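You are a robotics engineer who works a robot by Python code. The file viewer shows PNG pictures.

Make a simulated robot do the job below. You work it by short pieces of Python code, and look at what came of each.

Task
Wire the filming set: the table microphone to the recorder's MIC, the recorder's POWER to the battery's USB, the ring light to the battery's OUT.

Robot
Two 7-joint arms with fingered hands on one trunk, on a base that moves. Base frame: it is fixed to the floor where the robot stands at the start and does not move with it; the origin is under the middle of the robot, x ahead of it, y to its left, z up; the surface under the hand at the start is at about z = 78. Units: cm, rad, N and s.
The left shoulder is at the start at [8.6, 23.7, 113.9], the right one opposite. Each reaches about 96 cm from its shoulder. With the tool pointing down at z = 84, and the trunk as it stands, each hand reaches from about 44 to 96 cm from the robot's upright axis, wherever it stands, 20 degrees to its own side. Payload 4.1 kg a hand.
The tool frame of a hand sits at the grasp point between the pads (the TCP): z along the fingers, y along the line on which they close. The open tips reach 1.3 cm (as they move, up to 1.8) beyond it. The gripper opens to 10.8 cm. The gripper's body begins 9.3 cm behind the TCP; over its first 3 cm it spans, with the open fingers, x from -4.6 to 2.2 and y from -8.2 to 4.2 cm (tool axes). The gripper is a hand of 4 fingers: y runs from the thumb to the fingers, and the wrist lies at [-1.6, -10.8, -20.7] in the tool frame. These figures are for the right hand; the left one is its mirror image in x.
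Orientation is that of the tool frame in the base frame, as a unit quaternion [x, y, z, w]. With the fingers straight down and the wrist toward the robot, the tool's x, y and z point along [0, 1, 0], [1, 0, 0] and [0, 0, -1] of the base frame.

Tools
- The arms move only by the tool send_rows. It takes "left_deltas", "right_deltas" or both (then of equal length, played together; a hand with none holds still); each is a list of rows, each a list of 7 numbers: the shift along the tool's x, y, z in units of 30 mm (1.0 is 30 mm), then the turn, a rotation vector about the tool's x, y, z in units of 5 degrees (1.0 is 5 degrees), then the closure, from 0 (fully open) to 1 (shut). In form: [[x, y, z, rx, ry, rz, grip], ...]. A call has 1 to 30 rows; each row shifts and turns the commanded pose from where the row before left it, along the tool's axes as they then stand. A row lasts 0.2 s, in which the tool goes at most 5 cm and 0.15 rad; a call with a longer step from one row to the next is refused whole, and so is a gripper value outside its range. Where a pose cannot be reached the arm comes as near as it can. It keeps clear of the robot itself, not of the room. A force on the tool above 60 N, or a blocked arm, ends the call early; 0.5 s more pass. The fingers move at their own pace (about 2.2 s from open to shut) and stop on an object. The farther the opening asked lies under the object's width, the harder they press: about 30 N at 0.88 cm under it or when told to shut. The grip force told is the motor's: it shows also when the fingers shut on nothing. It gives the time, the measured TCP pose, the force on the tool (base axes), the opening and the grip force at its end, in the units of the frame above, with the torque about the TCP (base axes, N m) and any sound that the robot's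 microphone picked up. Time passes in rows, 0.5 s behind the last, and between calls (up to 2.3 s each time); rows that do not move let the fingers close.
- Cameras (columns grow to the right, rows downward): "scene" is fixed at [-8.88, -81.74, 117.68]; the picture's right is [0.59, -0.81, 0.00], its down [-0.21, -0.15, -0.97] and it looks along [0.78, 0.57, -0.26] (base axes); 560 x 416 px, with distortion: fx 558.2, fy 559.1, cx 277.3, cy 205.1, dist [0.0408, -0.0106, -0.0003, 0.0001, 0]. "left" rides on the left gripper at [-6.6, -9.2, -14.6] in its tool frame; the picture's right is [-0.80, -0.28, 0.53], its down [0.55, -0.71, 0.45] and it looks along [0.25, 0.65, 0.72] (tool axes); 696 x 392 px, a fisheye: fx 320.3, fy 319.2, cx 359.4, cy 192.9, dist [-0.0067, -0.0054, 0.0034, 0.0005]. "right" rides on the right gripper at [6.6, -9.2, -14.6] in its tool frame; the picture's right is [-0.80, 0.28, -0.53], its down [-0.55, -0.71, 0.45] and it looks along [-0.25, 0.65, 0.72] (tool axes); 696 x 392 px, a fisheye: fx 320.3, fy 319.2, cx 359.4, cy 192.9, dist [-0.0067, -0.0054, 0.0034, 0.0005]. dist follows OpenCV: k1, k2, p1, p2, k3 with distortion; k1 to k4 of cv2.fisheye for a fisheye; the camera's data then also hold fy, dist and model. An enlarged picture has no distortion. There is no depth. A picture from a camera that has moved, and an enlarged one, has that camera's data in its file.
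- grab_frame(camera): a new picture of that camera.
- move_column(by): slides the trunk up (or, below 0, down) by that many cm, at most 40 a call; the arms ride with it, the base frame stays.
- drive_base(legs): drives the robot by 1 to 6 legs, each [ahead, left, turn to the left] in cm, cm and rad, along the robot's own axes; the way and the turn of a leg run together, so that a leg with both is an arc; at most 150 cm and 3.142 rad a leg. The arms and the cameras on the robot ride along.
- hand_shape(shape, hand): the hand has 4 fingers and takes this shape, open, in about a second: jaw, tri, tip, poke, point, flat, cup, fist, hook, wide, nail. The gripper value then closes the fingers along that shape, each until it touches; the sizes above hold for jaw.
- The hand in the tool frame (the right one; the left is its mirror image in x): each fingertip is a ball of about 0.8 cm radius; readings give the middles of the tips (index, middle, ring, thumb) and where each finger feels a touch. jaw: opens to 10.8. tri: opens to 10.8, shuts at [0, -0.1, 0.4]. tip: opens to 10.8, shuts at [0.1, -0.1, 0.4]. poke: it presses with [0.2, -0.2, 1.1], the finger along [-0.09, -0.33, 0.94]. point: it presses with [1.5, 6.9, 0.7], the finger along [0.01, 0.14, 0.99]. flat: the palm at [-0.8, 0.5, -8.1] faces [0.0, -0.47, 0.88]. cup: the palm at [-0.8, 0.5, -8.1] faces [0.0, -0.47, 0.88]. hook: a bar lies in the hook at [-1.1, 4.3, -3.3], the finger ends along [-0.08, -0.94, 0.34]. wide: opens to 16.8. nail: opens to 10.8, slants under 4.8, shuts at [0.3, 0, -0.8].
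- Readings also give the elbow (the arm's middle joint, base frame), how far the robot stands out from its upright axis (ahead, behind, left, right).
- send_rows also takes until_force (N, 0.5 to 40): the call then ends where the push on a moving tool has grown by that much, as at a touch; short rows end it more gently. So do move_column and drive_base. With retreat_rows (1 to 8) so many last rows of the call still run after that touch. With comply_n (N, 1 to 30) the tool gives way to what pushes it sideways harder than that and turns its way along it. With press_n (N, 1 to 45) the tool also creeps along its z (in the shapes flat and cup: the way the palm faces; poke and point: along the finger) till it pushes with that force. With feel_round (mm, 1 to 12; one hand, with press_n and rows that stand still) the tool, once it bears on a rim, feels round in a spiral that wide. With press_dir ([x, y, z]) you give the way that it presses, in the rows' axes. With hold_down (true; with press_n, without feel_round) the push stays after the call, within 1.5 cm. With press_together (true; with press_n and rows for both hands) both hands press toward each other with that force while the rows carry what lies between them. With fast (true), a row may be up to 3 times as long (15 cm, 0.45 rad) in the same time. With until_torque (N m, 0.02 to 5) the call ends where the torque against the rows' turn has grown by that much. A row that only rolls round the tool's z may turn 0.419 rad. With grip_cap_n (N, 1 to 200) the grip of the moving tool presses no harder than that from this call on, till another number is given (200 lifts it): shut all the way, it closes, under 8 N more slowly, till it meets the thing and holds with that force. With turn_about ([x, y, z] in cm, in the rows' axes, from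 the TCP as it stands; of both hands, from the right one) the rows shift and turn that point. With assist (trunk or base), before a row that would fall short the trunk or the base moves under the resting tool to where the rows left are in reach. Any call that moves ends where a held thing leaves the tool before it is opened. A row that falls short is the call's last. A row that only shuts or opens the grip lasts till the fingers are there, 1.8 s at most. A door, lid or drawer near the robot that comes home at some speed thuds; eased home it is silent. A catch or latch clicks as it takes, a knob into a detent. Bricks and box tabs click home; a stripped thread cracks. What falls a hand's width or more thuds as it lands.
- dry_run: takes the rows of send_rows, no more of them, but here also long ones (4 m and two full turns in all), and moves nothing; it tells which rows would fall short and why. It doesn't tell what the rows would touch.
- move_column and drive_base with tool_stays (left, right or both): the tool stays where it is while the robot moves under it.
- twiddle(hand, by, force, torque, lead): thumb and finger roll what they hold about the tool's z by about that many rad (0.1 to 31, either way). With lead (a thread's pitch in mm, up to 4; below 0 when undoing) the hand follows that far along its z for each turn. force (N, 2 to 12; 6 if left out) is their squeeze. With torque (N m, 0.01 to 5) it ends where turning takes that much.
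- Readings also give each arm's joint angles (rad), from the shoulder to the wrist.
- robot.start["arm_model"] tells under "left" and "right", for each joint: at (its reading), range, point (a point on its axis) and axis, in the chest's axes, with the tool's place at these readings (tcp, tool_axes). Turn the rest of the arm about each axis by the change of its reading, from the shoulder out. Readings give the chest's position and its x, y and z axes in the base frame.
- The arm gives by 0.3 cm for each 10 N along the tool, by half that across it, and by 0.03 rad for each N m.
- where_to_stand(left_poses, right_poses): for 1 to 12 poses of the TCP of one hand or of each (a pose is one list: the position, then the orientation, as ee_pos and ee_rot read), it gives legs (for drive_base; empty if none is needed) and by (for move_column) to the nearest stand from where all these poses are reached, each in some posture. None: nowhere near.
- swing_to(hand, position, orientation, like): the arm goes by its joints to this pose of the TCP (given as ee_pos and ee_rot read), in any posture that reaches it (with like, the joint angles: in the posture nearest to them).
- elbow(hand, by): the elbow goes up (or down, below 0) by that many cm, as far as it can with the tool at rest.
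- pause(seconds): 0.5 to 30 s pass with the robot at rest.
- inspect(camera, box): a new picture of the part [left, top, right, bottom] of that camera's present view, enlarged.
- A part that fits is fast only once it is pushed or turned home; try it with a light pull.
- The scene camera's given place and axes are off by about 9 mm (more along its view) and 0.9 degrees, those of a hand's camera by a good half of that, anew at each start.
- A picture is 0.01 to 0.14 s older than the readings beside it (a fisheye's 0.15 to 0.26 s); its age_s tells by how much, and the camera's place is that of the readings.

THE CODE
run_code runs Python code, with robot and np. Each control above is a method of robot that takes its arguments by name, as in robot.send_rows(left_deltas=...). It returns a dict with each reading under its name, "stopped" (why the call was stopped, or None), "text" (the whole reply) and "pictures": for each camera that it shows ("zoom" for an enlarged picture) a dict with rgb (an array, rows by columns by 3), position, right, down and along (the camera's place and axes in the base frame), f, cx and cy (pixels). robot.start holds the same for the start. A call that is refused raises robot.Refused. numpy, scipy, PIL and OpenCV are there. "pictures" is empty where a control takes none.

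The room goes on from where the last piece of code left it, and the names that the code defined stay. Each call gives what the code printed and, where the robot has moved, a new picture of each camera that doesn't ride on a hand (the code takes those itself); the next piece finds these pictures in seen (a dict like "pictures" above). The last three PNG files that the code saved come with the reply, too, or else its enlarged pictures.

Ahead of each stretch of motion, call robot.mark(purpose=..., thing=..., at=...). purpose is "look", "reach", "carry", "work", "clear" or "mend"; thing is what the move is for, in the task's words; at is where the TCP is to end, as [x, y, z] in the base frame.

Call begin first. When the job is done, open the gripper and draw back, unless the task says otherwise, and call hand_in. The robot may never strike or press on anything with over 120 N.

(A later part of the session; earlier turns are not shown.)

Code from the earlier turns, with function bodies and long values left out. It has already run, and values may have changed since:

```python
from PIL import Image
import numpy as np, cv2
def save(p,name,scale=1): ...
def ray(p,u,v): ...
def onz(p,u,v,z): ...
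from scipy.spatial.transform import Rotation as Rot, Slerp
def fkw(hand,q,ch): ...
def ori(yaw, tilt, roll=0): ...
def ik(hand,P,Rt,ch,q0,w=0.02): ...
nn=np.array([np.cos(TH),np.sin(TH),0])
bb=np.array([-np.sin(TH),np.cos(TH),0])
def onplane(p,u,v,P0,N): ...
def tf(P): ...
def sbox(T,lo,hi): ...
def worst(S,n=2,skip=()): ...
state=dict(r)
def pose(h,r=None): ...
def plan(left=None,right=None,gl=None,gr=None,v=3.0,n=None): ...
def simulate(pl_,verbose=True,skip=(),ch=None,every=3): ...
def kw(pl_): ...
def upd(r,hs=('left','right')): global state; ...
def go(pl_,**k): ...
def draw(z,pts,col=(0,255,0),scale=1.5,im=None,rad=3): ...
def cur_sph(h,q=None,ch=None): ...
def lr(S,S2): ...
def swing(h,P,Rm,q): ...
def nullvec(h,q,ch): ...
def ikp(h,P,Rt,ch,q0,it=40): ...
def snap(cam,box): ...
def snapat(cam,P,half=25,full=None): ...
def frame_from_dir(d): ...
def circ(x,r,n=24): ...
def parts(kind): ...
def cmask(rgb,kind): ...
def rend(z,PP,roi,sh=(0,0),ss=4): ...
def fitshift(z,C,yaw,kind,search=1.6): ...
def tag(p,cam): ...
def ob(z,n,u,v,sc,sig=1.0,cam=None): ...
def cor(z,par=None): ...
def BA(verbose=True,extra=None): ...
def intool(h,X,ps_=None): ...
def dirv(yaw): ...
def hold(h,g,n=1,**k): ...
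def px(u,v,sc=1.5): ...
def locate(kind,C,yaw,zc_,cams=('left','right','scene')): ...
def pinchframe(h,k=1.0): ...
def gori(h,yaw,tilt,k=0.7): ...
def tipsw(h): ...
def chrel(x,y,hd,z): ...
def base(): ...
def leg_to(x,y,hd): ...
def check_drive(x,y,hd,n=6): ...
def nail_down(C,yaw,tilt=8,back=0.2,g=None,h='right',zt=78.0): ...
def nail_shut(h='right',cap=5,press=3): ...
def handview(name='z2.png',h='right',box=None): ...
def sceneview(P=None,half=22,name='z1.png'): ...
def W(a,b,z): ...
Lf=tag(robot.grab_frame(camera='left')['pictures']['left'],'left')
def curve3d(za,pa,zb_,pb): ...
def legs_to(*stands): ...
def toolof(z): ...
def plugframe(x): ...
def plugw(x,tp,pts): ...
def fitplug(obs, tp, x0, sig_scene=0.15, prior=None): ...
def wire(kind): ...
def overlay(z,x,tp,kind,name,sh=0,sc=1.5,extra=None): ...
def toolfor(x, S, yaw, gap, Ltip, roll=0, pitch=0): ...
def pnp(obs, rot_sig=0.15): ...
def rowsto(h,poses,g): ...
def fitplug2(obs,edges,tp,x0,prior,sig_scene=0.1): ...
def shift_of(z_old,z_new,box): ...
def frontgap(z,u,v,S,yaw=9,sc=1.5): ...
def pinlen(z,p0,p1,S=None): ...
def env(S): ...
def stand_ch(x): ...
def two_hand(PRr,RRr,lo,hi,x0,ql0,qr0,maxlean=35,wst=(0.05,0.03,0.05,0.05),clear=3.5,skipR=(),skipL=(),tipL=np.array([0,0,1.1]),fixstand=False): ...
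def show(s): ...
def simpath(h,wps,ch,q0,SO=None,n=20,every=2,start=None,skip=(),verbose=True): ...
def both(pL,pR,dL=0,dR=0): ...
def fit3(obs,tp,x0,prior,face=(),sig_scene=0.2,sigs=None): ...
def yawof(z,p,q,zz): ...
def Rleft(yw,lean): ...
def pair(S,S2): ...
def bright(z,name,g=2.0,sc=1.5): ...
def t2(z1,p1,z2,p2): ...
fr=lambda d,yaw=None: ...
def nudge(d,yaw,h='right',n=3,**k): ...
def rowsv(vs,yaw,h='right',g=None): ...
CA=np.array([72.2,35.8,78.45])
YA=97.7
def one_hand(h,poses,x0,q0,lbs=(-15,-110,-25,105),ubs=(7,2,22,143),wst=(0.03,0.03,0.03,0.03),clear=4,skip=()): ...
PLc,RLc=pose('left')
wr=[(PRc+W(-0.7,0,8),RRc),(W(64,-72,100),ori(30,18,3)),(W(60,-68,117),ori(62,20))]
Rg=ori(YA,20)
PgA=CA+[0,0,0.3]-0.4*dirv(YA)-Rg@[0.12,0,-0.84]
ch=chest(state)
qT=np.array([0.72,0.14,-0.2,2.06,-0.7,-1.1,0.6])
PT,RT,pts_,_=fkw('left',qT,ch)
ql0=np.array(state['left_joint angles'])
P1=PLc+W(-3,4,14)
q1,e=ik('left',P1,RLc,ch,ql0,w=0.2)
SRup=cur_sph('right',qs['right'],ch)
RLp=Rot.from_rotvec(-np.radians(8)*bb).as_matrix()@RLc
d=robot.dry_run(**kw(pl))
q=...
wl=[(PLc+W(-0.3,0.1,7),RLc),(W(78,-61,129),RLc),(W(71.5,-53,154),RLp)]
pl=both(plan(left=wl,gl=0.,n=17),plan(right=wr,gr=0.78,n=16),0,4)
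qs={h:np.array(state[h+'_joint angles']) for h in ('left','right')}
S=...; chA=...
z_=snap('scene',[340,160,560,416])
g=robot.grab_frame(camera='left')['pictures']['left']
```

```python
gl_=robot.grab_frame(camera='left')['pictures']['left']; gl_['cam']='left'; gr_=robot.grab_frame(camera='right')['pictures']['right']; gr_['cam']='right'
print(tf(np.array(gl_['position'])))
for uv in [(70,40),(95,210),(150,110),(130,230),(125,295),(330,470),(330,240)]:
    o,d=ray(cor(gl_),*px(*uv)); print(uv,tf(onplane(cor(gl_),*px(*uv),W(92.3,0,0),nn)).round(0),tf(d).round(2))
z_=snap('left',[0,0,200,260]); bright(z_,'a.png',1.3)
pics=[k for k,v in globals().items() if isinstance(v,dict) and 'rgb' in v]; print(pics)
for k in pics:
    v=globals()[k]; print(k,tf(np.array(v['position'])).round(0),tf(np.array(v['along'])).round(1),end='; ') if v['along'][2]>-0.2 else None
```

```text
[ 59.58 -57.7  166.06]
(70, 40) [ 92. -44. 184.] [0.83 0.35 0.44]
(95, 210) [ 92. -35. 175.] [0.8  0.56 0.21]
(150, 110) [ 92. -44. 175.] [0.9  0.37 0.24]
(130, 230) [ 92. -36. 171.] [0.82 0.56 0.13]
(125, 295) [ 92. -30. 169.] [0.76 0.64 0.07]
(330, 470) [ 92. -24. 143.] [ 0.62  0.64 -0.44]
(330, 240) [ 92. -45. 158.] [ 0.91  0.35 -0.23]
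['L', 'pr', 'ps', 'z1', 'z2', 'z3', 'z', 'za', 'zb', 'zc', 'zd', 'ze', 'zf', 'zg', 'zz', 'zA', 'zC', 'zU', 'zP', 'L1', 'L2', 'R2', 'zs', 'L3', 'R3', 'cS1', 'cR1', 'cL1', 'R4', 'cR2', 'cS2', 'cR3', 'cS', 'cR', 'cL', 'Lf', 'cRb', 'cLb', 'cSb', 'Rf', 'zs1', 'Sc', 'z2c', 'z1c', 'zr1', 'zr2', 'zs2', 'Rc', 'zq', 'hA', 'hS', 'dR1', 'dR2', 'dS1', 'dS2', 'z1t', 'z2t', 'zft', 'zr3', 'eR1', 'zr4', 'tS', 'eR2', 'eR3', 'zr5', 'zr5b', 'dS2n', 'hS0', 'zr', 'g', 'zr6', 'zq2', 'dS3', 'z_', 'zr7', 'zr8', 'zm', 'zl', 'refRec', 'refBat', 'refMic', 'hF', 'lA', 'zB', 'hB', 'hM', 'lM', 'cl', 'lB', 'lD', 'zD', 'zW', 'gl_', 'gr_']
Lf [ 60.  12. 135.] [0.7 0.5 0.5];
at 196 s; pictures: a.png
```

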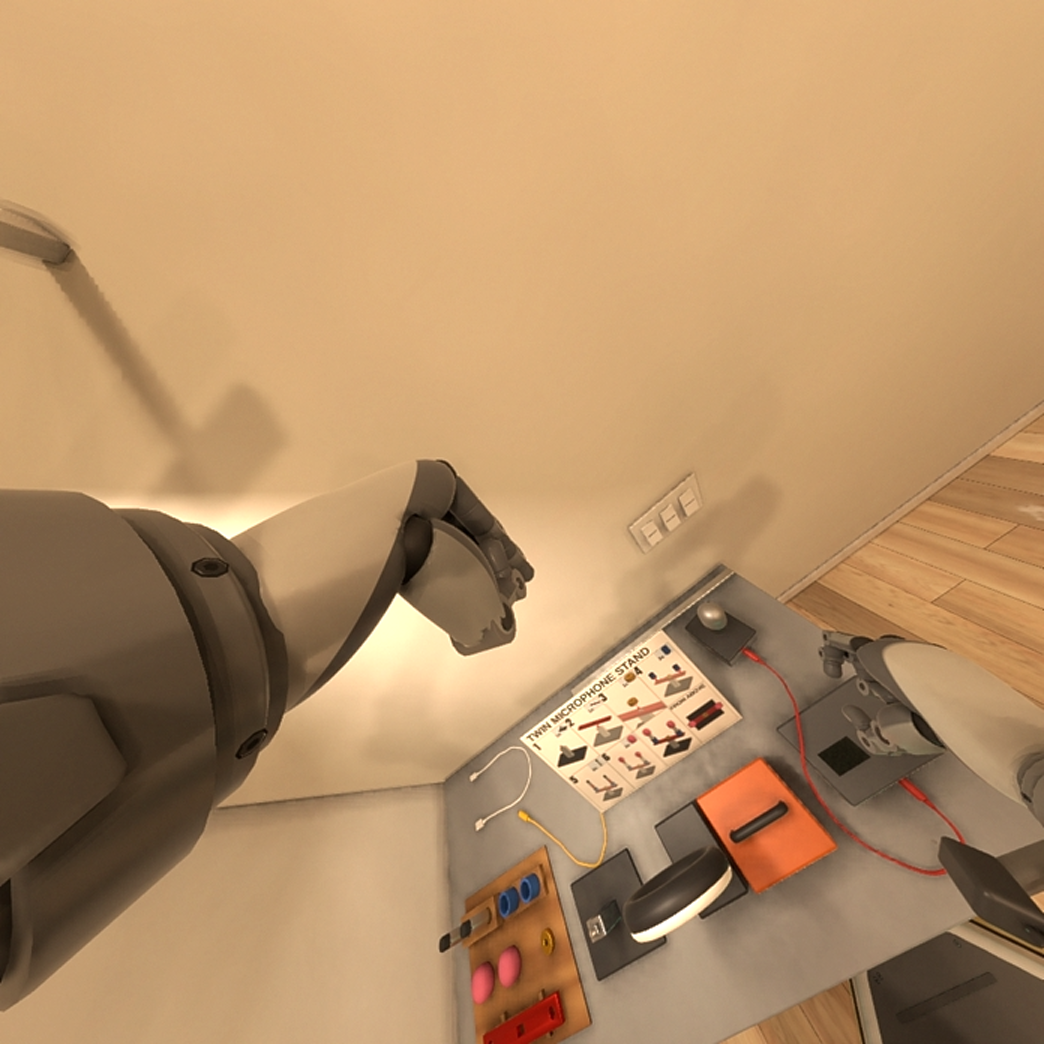

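```python
zLamp=z_
for uv in [(55,252),(0,225),(185,440),(240,420),(235,520)]:
    o,d=ray(cor(z_),*px(*uv)); print(uv,tf(onplane(cor(z_),*px(*uv),W(92.3,0,0),nn)).round(0),tf(d).round(2))
save(Lf,'a.png',1.5)
z2_=snap('left',[0,0,120,392]); bright(z2_,'b.png',1.2)
z3_=snap('right',[0,0,696,392]); bright(z3_,'c.png',1.2)
```

```text
(55, 252) [ 92. -45. 185.] [0.82 0.32 0.48]
(0, 225) [ 92. -44. 187.] [0.8  0.33 0.51]
(185, 440) [ 92. -37. 176.] [0.82 0.52 0.24]
(240, 420) [ 92. -42. 174.] [0.88 0.43 0.21]
(235, 520) [ 92. -31. 170.] [0.77 0.63 0.08]
at 196 s; pictures: a.png, b.png, c.png
```

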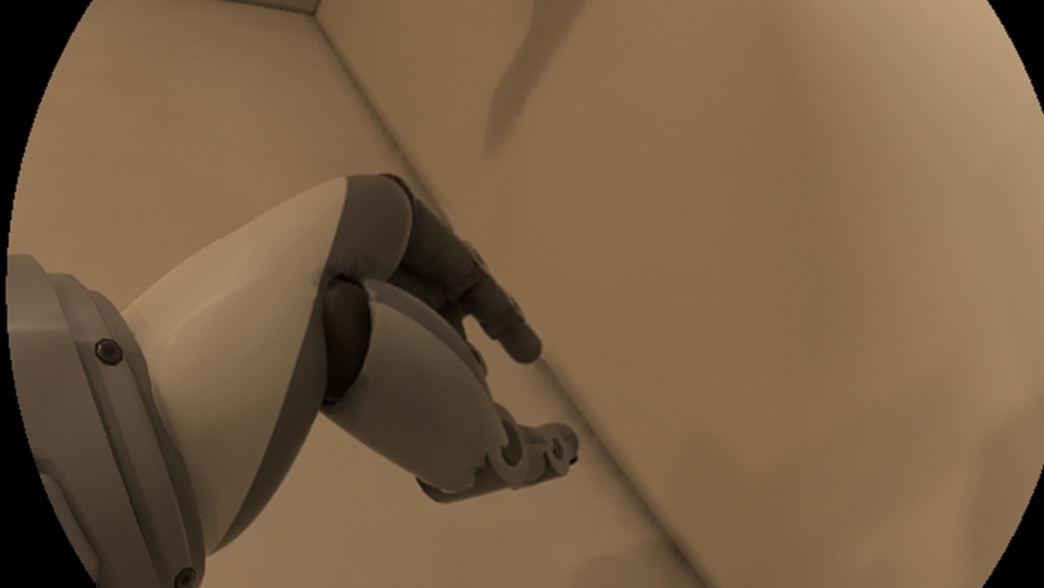

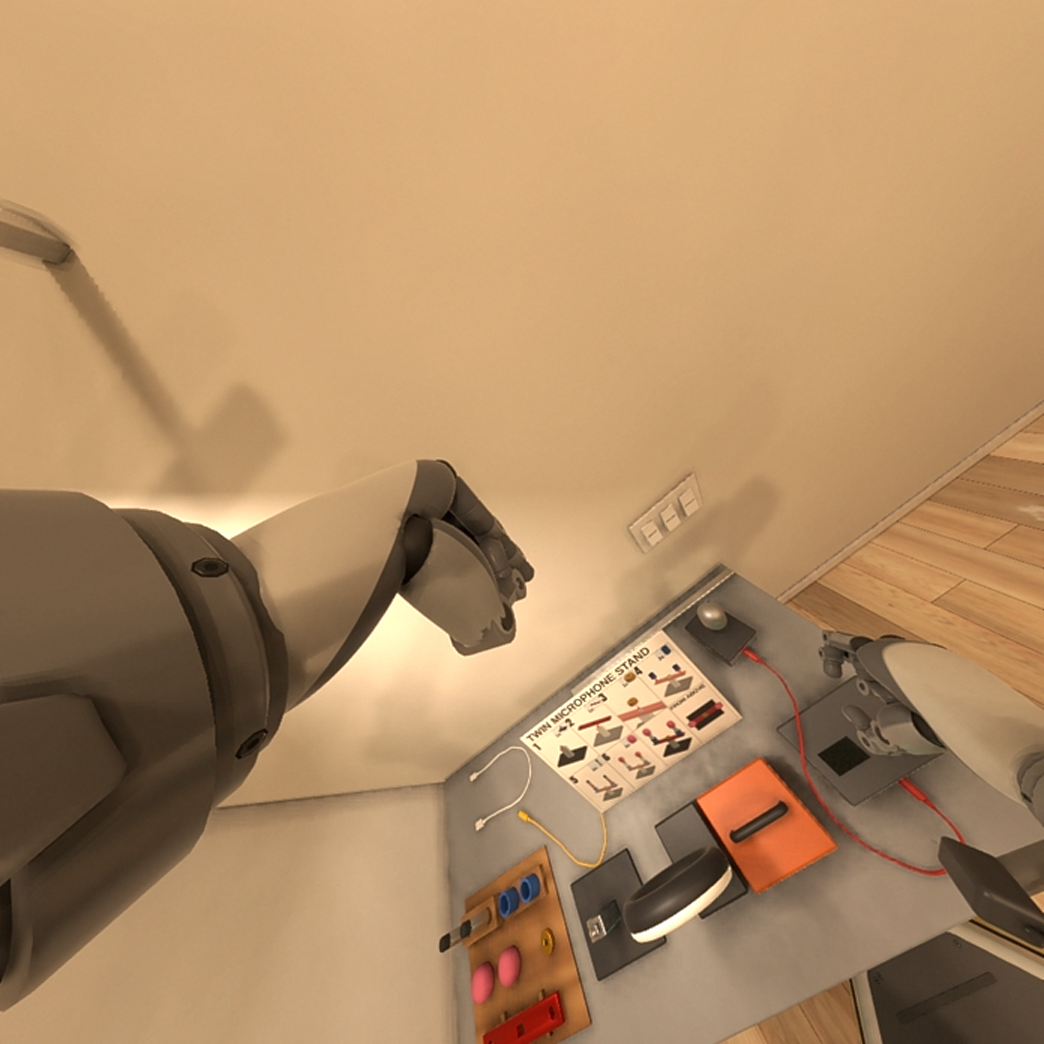

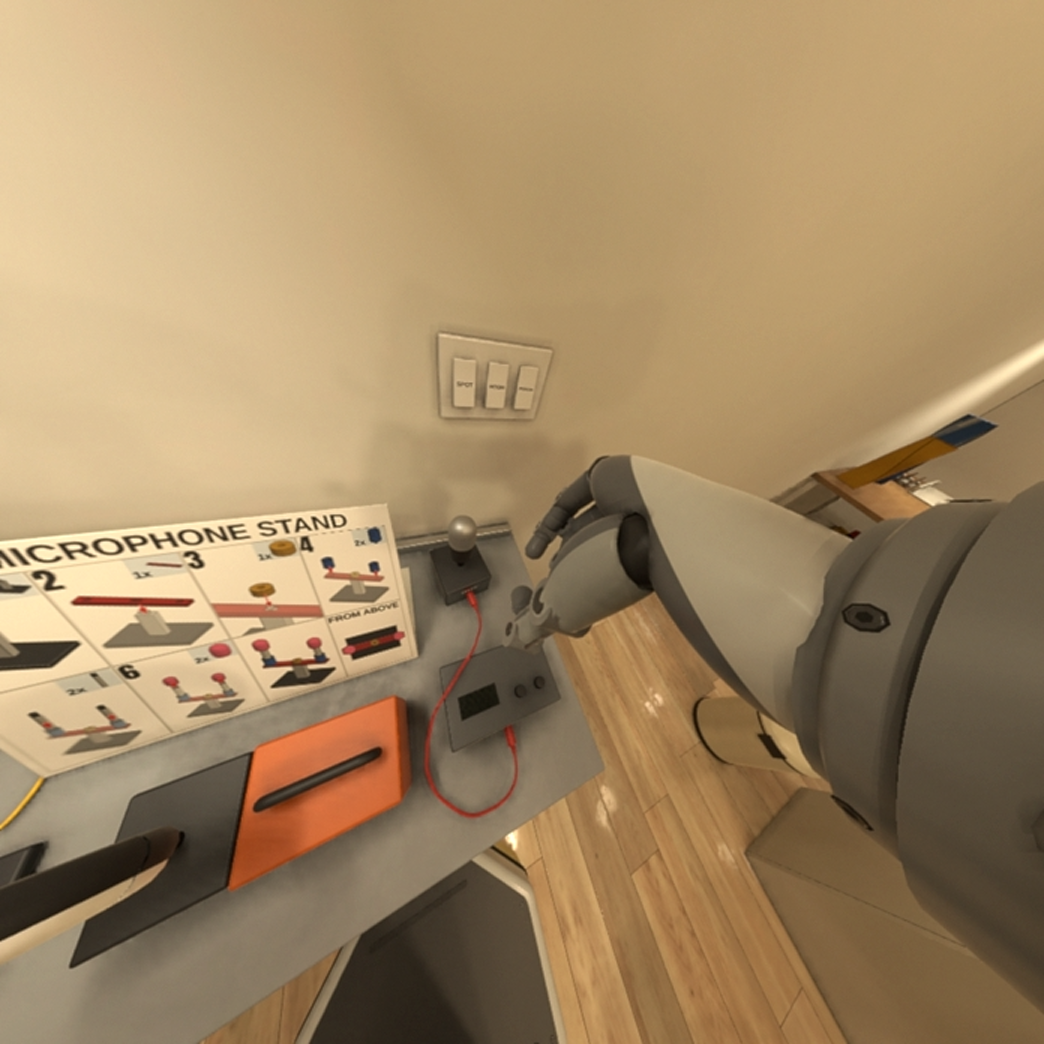

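```python
_envB=env
def env(S):
    D=_envB(S); D['lamp']=sbox(tf(S[:,:3]),[58,-52,177.5],[92,-32,192])-S[:,3]; return D
for zc_ in (123,):
  for t in np.linspace(0,1,9):
    st=np.array([0.7,-49,8.7,zc_])*(1-t)+np.array([7,-1.5,14,zc_])*t; ch=stand_ch(st)
    print(st.round(0),worst(cur_sph('left',qs['left'],ch),2),worst(cur_sph('right',qs['right'],ch),2),tf(fkw('right',qs['right'],ch)[0]).round(0))
```

```text
[  1. -49.   9. 123.] [(7.2, 'lamp', 15), (16.6, 'wall', 1)] [(16.7, 'mic', 0), (20.9, 'card', 0)] [ 59. -68. 109.]
[  1. -43.   9. 123.] [(7.2, 'lamp', 15), (15.8, 'wall', 1)] [(16.5, 'mic', 0), (17.2, 'card', 0)] [ 60. -62. 109.]
[  2. -37.  10. 123.] [(7.2, 'lamp', 15), (15.0, 'wall', 1)] [(12.7, 'ring', 9), (15.4, 'card', 0)] [ 61. -55. 109.]
[  3. -31.  11. 123.] [(7.4, 'lamp', 15), (14.1, 'wall', 1)] [(7.8, 'ring', 9), (14.5, 'card', 0)] [ 62. -48. 109.]
[  4. -25.  11. 123.] [(9.9, 'lamp', 15), (13.3, 'wall', 1)] [(4.7, 'ring', 10), (13.6, 'card', 0)] [ 63. -42. 109.]
[  5. -19.  12. 123.] [(12.5, 'wall', 1), (14.2, 'lamp', 15)] [(3.9, 'ring', 10), (12.8, 'card', 0)] [ 64. -35. 109.]
[  5. -13.  13. 123.] [(11.7, 'wall', 1), (19.2, 'lwall', 22)] [(5.3, 'ring', 10), (11.9, 'card', 0)] [ 65. -28. 109.]
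[  6.  -7.  13. 123.] [(10.9, 'wall', 1), (12.8, 'lwall', 22)] [(8.4, 'ring', 6), (11.1, 'card', 0)] [ 66. -22. 109.]
[  7.  -2.  14. 123.] [(6.5, 'lwall', 22), (10.2, 'wall', 1)] [(10.2, 'card', 0), (12.1, 'ring', 6)] [ 67. -15. 109.]
at 196 s; pictures: none, as the robot has not moved
```

```python
for st in ([3,-41,10,123.1],[4.5,-33,11,123.1],[5.3,-23,12,123.1],[6,-15,12.7,123.1]):
    ch=stand_ch(st); print(st,worst(cur_sph('right',qs['right'],ch),1))
robot.mark(purpose='reach',thing='white USB lead, its USB-A plug',at=[float(x) for x in PgA])
upd(robot.move_column(by=-8.5),())
upd(robot.drive_base(legs=legs_to((4.5,-33,11),(7,-1.5,14))))
print(tf(np.r_[base()[:2],0]),worst(cur_sph('left'),2),worst(cur_sph('right'),2))
g=robot.grab_frame(camera='right')['pictures']['right']; save(g,'a.png',1.5)
lW=snapat('left',W(80,12,78),60); bright(lW,'b.png',1.2)
```

```text
[3, -41, 10, 123.1] [(15.1, 'card', 0)]
[4.5, -33, 11, 123.1] [(9.7, 'ring', 9)]
[5.3, -23, 12, 123.1] [(5.0, 'ring', 10)]
[6, -15, 12.7, 123.1] [(5.5, 'ring', 10)]
t 197.8 stopped None base [8.38, -48.23, 0.152] chest z 123.39 out [75.7, 28.9, 32.5, 56.4]
  >> stops so far: 2
t 201.7 stopped None base [6.58, -0.75, 0.241] chest z 123.42 out [75.9, 28.9, 32.5, 56.3]
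left pos [77.29, 13.08, 144.84] rot [0.679, 0.729, 0.071, 0.051] F [-0.4, 0.2, 0.2] T [0.01, 0.01, 0.0] w 0.05 gf 0.1 
   tips [-0.22, 0.15, 0.46] [-0.63, -0.3, -4.45] elb [38.64, 33.98, 150.19] q [2.175, 0.635, -1.36, 1.297, 1.485, -1.37, 1.011]
right pos [68.89, -4.41, 108.41] rot [0.82, 0.544, 0.147, -0.096] F [-0.3, 0.2, -0.3] T [-0.01, 0.01, -0.01] w 2.53 gf 0.0 
   tips [0.19, 2.02, -0.75] [-0.04, -2.16, -0.95] elb [52.02, -38.82, 139.99] q [1.82, 1.206, -1.682, 2.107, -2.049, 1.243, -0.96]
  >> stops so far: 2
[ 6.38 -1.77  0.  ] [(6.6, 'lwall', 22), (10.2, 'wall', 1)] [(10.4, 'card', 0), (11.9, 'ring', 6)]
at 202 s; pictures: scene, a.png, b.png
```

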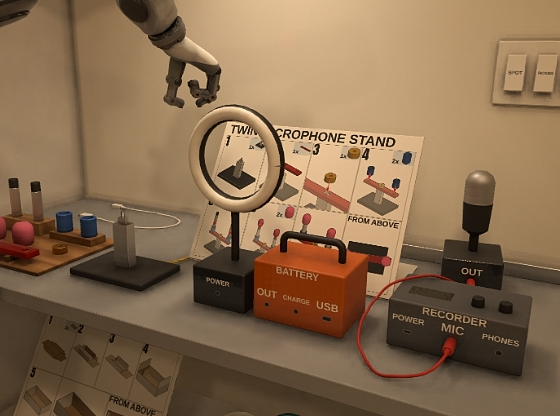

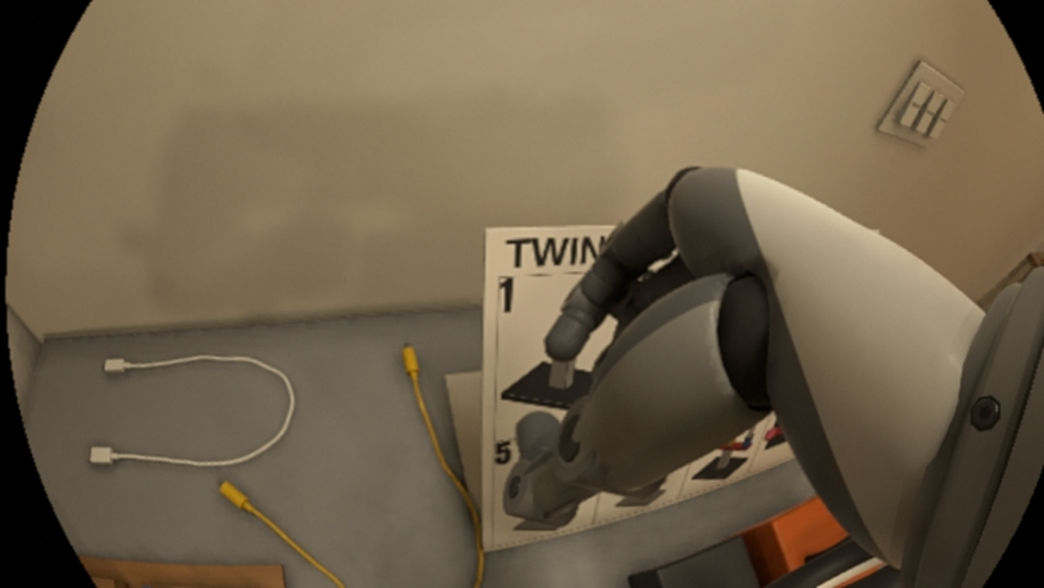

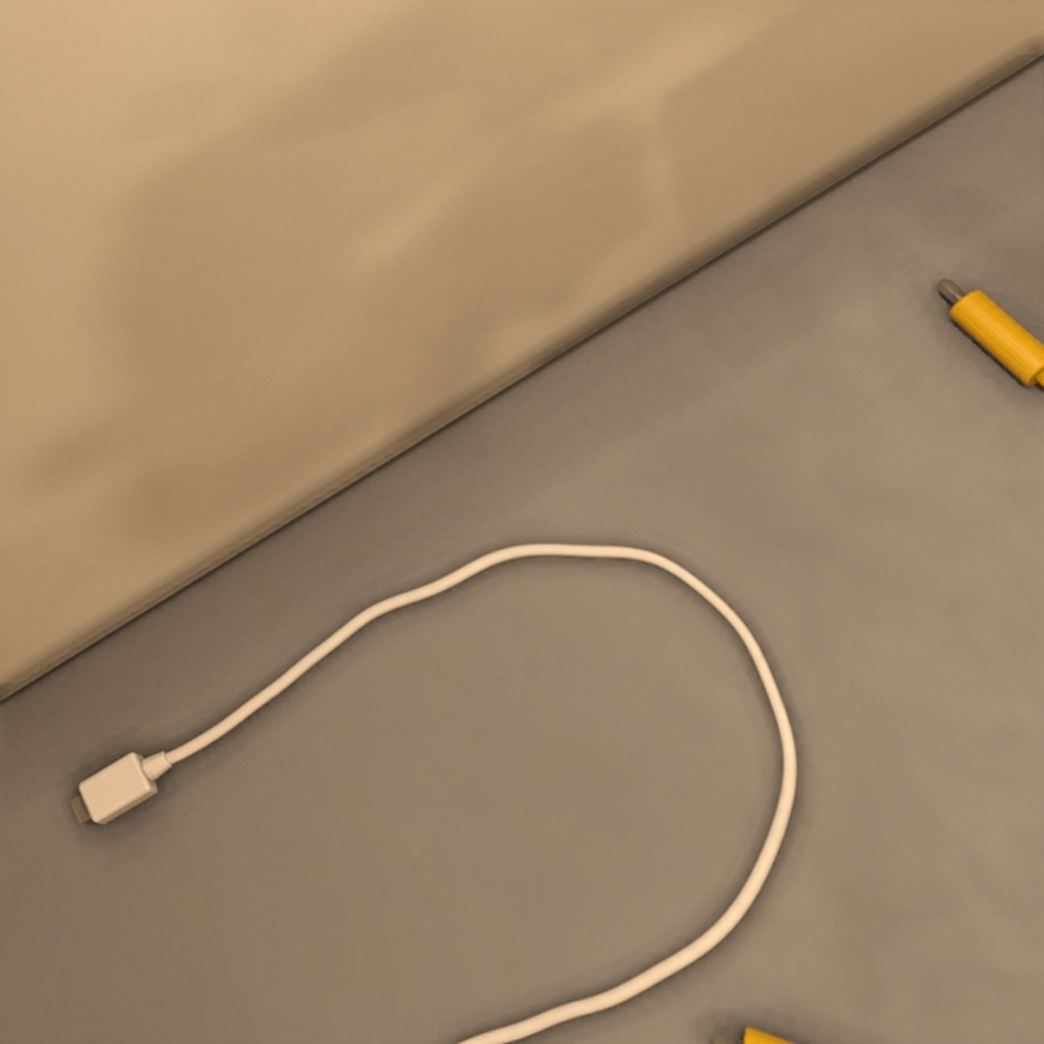

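```python
wr=[(W(73,8,101),ori(88,20)),(PgA+W(0,-1.5,11),Rg),(PgA+[0,0,4.5],Rg)]
pl=plan(right=wr+[(PgA-[0,0,0.3],Rg)],gr=0.76,v=3.2); simulate(pl,skip=('table',),every=4); d=robot.dry_run(**kw(pl)); print(d['text'][:200])
assert d['text'].startswith('every')
go(plan(right=wr,gr=0.76,v=3.2))
print(worst(cur_sph('right'),3),worst(cur_sph('left'),1))
hA=snapat('right',CA,50); Image.fromarray(draw(cor(hA),[CA+k*dirv(YA) for k in (-1.4,0,1.4,2.6)])).save('a.png')
zA=snapat('scene',CA+[0,0,3],30); Image.fromarray(draw(cor(zA),np.r_[tipsw('right'),[CA]])).save('b.png')
g=robot.grab_frame(camera='right')['pictures']['right']; save(g,'c.png',1.5)
```

```text
0  r [ 69.  -4. 108.] e0.0 elb[ 52. -39. 140.] [(9.9, 'card', 0), (12.2, 'ring', 6)] LR 23.8
4  r [ 70.   5. 106.] e0.0 elb[ 56. -31. 139.] [(9.6, 'card', 7), (16.2, 'ring', 25)] LR 22.4
8  r [ 71.  17. 102.] e0.0 elb[ 59. -21. 135.] [(15.1, 'card', 8), (15.1, 'wall', 1)] LR 21.8
12  r [72. 28. 96.] e0.0 elb[ 59. -12. 128.] [(12.1, 'wall', 1), (12.3, 'tube1', 9)] LR 23.0
16  r [72. 35. 86.] e0.0 elb[ 55.  -4. 120.] [(7.5, 'tube1', 11), (10.3, 'tube2', 16)] LR 27.8
20  r [72. 36. 78.] e0.0 elb[ 52.  -1. 113.] [(2.5, 'tube1', 16), (4.3, 'tube2', 16)] LR 31.4
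q end {'right': array([ 1.36, -0.02, -1.66,  0.61, -2.13,  0.62, -1.59])}
every row is in reach
right fingertips at the last pose, as now bent (base frame): [[74.5, 35.7, 78.4], [72.3, 32.9, 82.1], [72.4, 30.9, 82.3], [70.4, 35.0, 78.4]]
t 206.5 stopped None base [6.58, -0.76, 0.241] chest z 123.38 out [78.5, 28.9, 32.7, 31.4]
right pos [72.52, 35.38, 82.47] rot [0.648, 0.741, 0.113, -0.131] F [-0.2, -1.0, 0.1] T [-0.02, -0.01, 0.04] w 2.69 gf 0.1 
   tips [0.18, 2.15, -0.86] [-0.04, -2.22, -0.86] elb [54.6, -2.98, 117.28] q [1.45, 0.084, -1.656, 0.805, -2.142, 0.709, -1.501]
  >> right joints allow a turn about the tool's z of: [0.698, -0.524]
  >> stops so far: 2
  err right [ 0.29 -0.2   0.05] [-0.08  0.12 -0.02]
[(5.2, 'table', 0), (6.1, 'tube1', 16), (7.4, 'tube2', 16)] [(6.3, 'lwall', 22)]
at 206 s; pictures: scene, a.png, b.png, c.png
```

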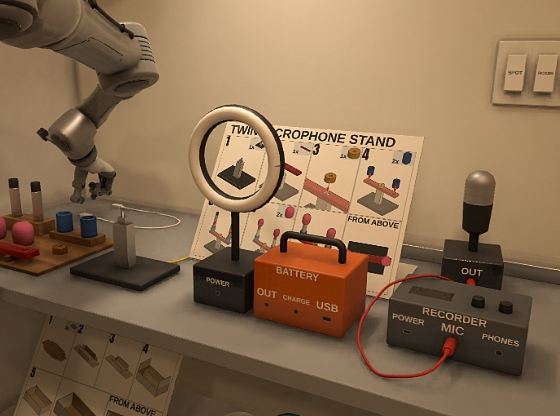

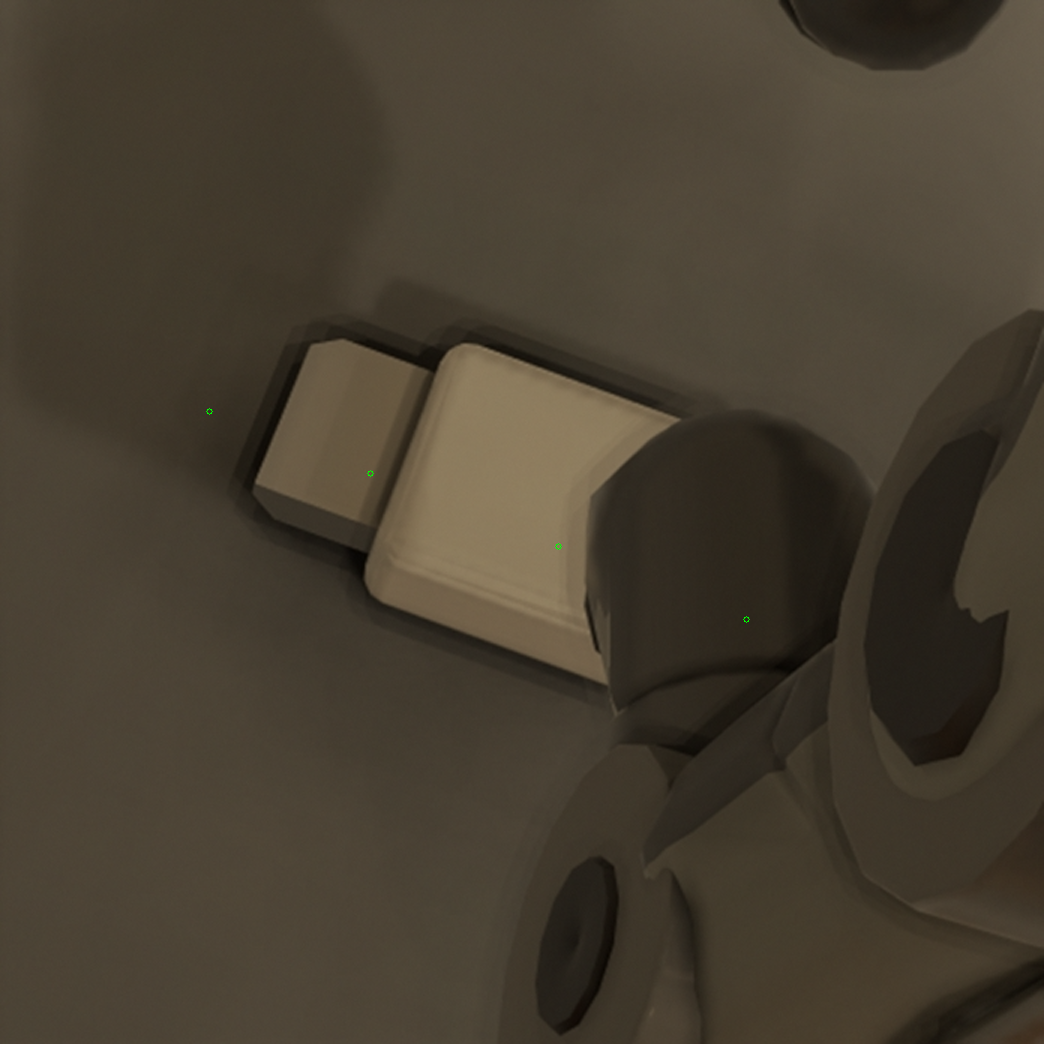

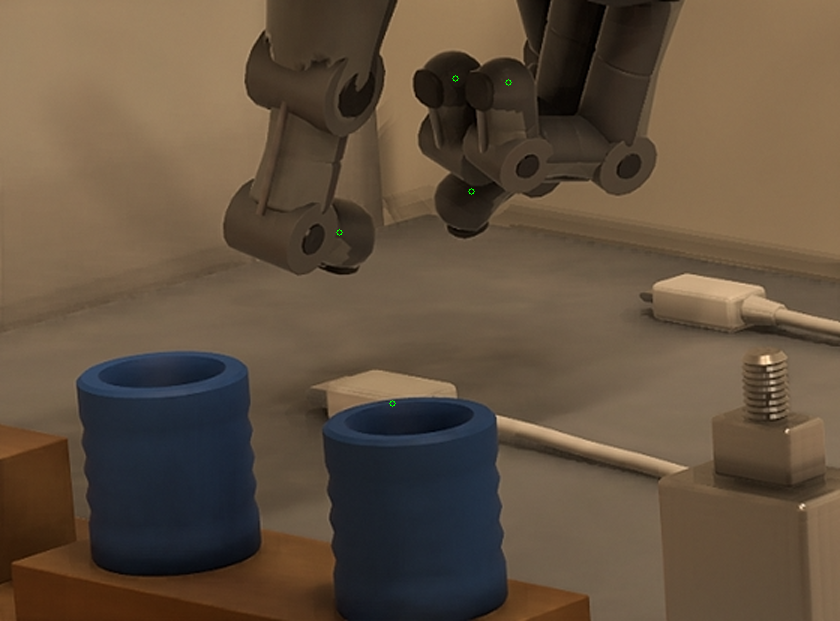

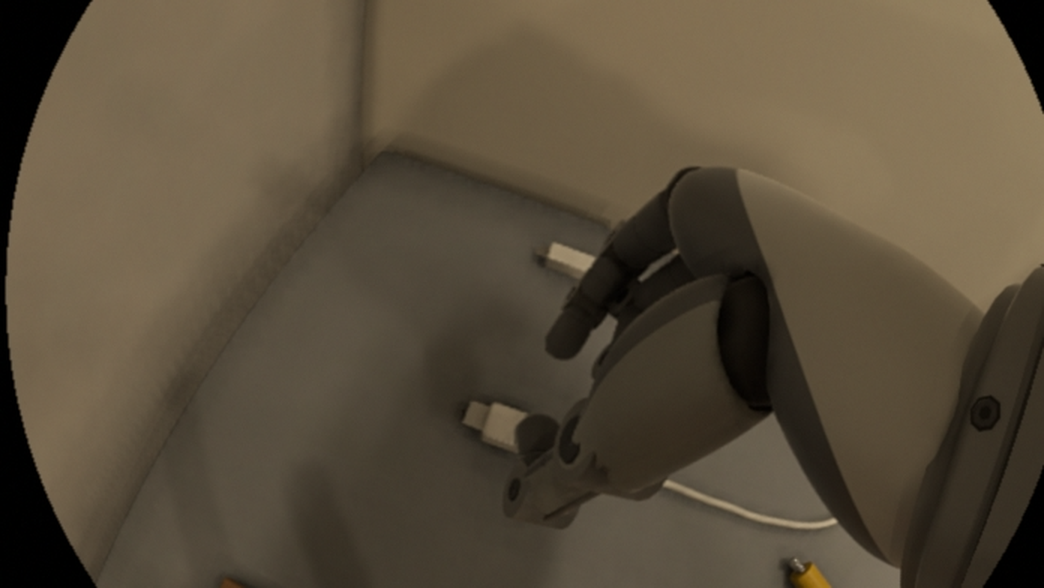

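```python
cA=cor(hA)
Q=np.array([onz(cA,*px(*uv),78.68) for uv in [(311,345),(255,484),(377,527),(433,372),(345,339)]])
print(yawof(cA,(607,684),(378,600),78.1),yawof(cA,(685,418),(470,344),78.85),yawof(cA,(377,527),(275,492),78.68), yawof(cA,(255,484),(311,345),78.68)+90)
mid=(Q[2]+Q[3])/2; print([fr(q-mid,97.7).round(2) for q in Q])
B1=onz(cA,*px(480,638),78.08); B2=onz(cA,*px(560,375),78.85); print(fr(B1-mid,97.7),fr(B2-mid,97.7), mid, fr(mid-CA,97.7))
lA=snapat('left',CA,12); bright(lA,'a.png',1.3)
```

```text
98.8 100.0 100.0 99.0
[array([ 0.88, -0.46,  0.  ]), array([0.86, 0.62, 0.  ]), array([-0.02,  0.6 ,  0.  ]), array([ 0.02, -0.6 ,  0.  ]), array([ 0.68, -0.59,  0.  ])]
[-0.95  0.82 -0.6 ] [-0.83 -0.84  0.17] [72.2  37.04 78.68] [ 1.23 -0.16  0.23]
at 206 s; pictures: a.png
```

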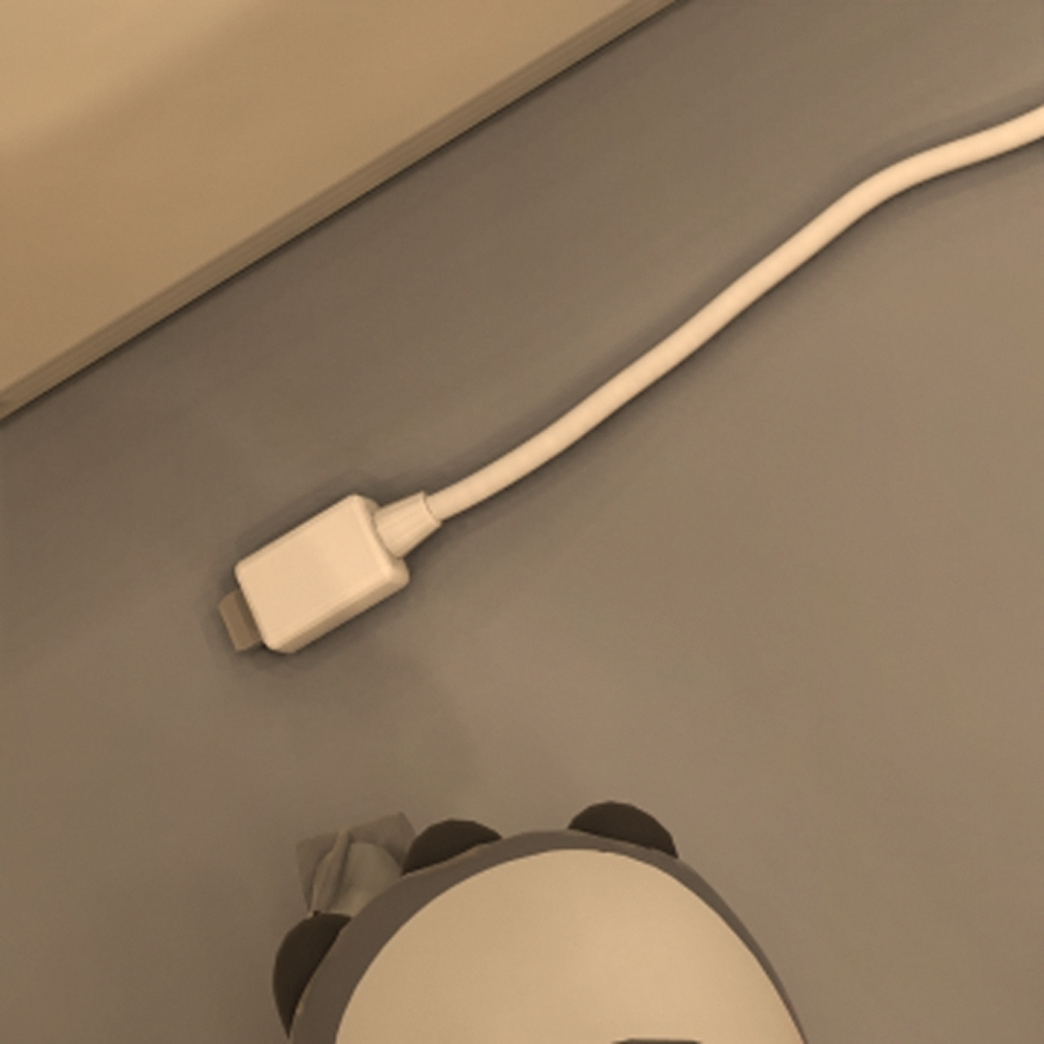

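```python
cL_=cor(lA); QC=np.array([onz(cL_,*px(*uv),78.8) for uv in [(234,567),(275,652),(403,560),(362,493),(217,602),(238,651)]]); print([fr(q-QC[0],97.5).round(2) for q in QC])
YA=99.3; CA2=mid-1.25*dirv(YA); CA2[2]=78.45
p=nail_down(CA2,YA,tilt=18,back=0.2,g=0.76)
go(p,until_force=3)
nail_shut()
hA=snapat('right',CA2,55); zA=snapat('scene',CA2+[0,0,1],20); bright(hA,'a.png',1.5); bright(zA,'b.png',1.5)
```

```text
[array([0., 0., 0.]), array([-0.13,  1.38,  0.  ]), array([-3.01,  1.12,  0.  ]), array([-2.8 , -0.03,  0.  ]), array([0.55, 0.33, 0.  ]), array([0.52, 1.11, 0.  ])]
t 209.2 stopped stopped in row 8 (right hand): the force on the tool changed by as much as was asked; the commanded pose now lies on the row's line, as far along as the tool got base [6.58, -0.76, 0.241] chest z 123.39 out [78.6, 28.9, 32.7, 31.8]
right pos [72.35, 35.84, 77.98] rot [0.64, 0.752, 0.104, -0.117] F [-0.8, -0.8, 2.3] T [0.0, 0.05, 0.03] w 2.65 gf 0.1 
   tips [0.18, 2.15, -0.86] [-0.03, -2.09, -0.87] elb [52.15, -1.22, 113.98] q [1.381, -0.007, -1.665, 0.63, -2.126, 0.648, -1.618]
  >> right_touch: [-, -, -, [-0.51, -1.64, -0.08]]
  >> right joints allow a turn about the tool's z of: [0.524, -0.349]
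  >> stops so far: 2
  >> stopped in row 8 (right hand): the force on the tool changed by as much as was asked; the commanded pose now lies on the row's line, as far along as the tool got
  err right [-0.06  0.09  0.07] [ 0.07 -0.37 -0.16]
t 210.9 stopped None base [6.58, -0.76, 0.241] chest z 123.38 out [78.1, 28.9, 32.7, 31.7]
right pos [72.44, 35.92, 77.99] rot [0.64, 0.752, 0.104, -0.117] F [1.0, -0.4, 1.0] T [0.0, -0.01, -0.01] w 1.44 gf 3.2 
   tips [0.21, 1.52, -0.73] [0.09, -1.49, -0.86] elb [52.15, -1.22, 113.98] q [1.379, -0.009, -1.667, 0.63, -2.128, 0.646, -1.616]
  >> left_mean force: [0.21, 0.07, 0.0]
  >> right_mean force: [-0.17, -0.28, 2.02]
  >> right_touch: [[0.11, 1.01, -0.81], -, -, [0.18, -0.8, -0.91]]
  >> right joints allow a turn about the tool's z of: [0.524, -0.349]
  >> stops so far: 2
[[73.94 36.13 78.76]
 [70.99 35.5  78.83]]
at 211 s; pictures: scene, a.png, b.png
```

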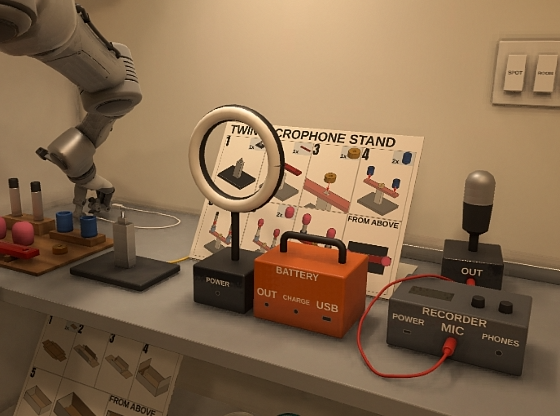

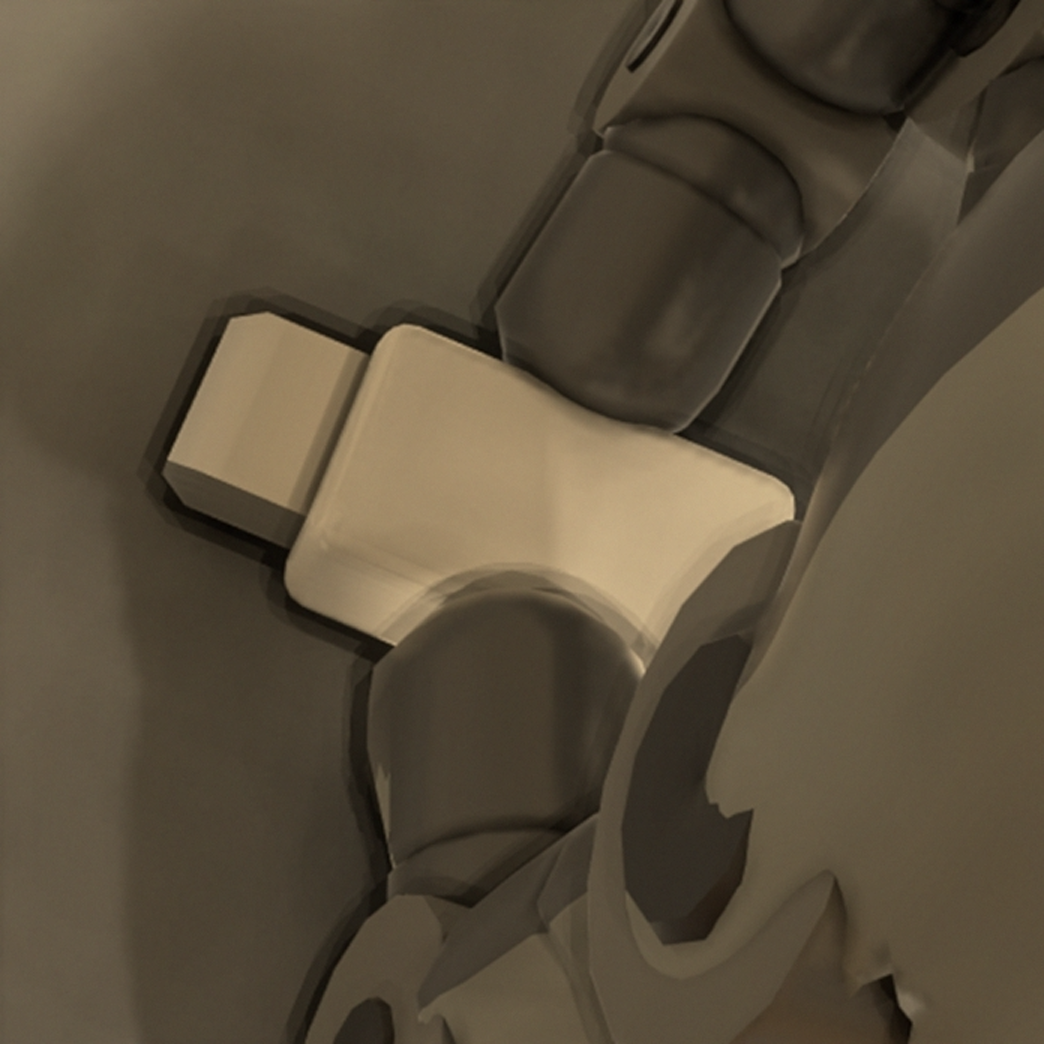

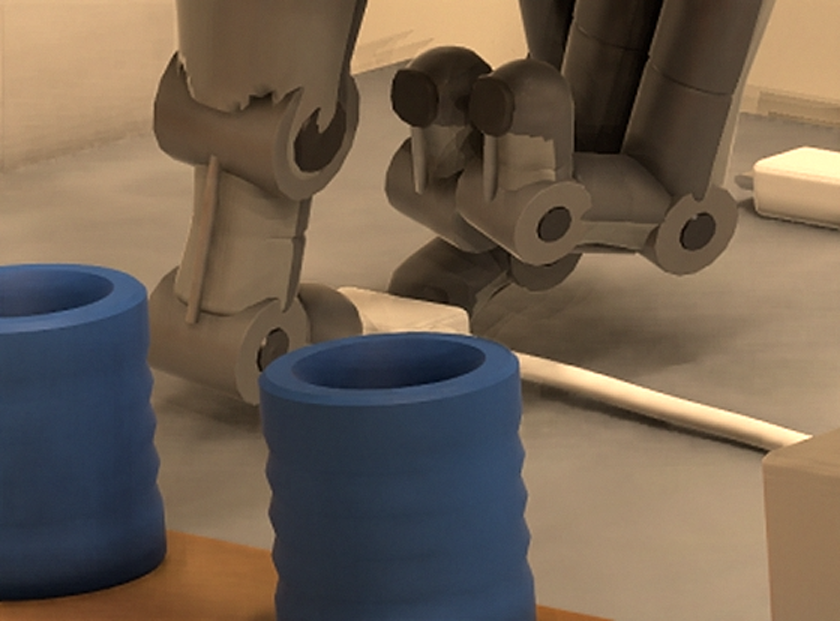

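```python
P,Rm=pose('right')
robot.mark(purpose='carry',thing='USB-A plug to the battery USB',at=[float(x) for x in W(46,-52.7,80.5)])
r=robot.send_rows(right_deltas=[[0,0,0,0,0,0,1.]]*3,grip_cap_n=8); upd(r,('right',))
r=robot.send_rows(right_deltas=rowsv([[0,0,d_] for d_ in (0.4,0.7,0.8,0.9,1.0)],YA)); upd(r,('right',))
P,Rm=pose('right')
hA=snapat('right',P+Rm@[0.8,0,-0.5],55); zA=snapat('scene',P+[0,0,1],20); bright(hA,'a.png',1.5); bright(zA,'b.png',1.5)
```

```text
t 211.6 stopped None base [6.58, -0.76, 0.241] chest z 123.38 out [78.1, 28.9, 32.7, 31.7]
right pos [72.43, 35.93, 78.01] rot [0.64, 0.752, 0.104, -0.117] F [0.9, 0.0, 0.6] T [-0.01, 0.0, 0.0] w 1.44 gf 3.5 
   tips [0.21, 1.52, -0.73] [0.09, -1.49, -0.86] elb [52.15, -1.22, 113.98] q [1.381, -0.009, -1.667, 0.63, -2.128, 0.646, -1.616]
  >> left_mean force: [0.08, -0.26, 0.13]
  >> right_mean force: [0.09, 0.08, 1.07]
  >> right_touch: [[0.1, 0.97, -0.6], -, -, [0.1, -0.78, -0.83]]
  >> right joints allow a turn about the tool's z of: [0.524, -0.349]
  >> stops so far: 2
t 213.0 stopped None base [6.58, -0.76, 0.241] chest z 123.38 out [78.0, 28.9, 32.7, 31.5]
right pos [72.25, 35.93, 81.84] rot [0.641, 0.751, 0.104, -0.117] F [0.2, 0.0, 0.1] T [0.01, -0.01, 0.03] w 1.44 gf 3.2 
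   tips [0.21, 1.52, -0.73] [0.09, -1.49, -0.86] elb [53.77, -1.7, 117.12] q [1.449, 0.052, -1.663, 0.757, -2.121, 0.709, -1.562]
  >> right_touch: [[0.19, 0.86, -0.87], -, -, [0.11, -0.88, -0.98]]
  >> right joints allow a turn about the tool's z of: [0.524, -0.524]
  >> stops so far: 2
at 213 s; pictures: scene, a.png, b.png
```

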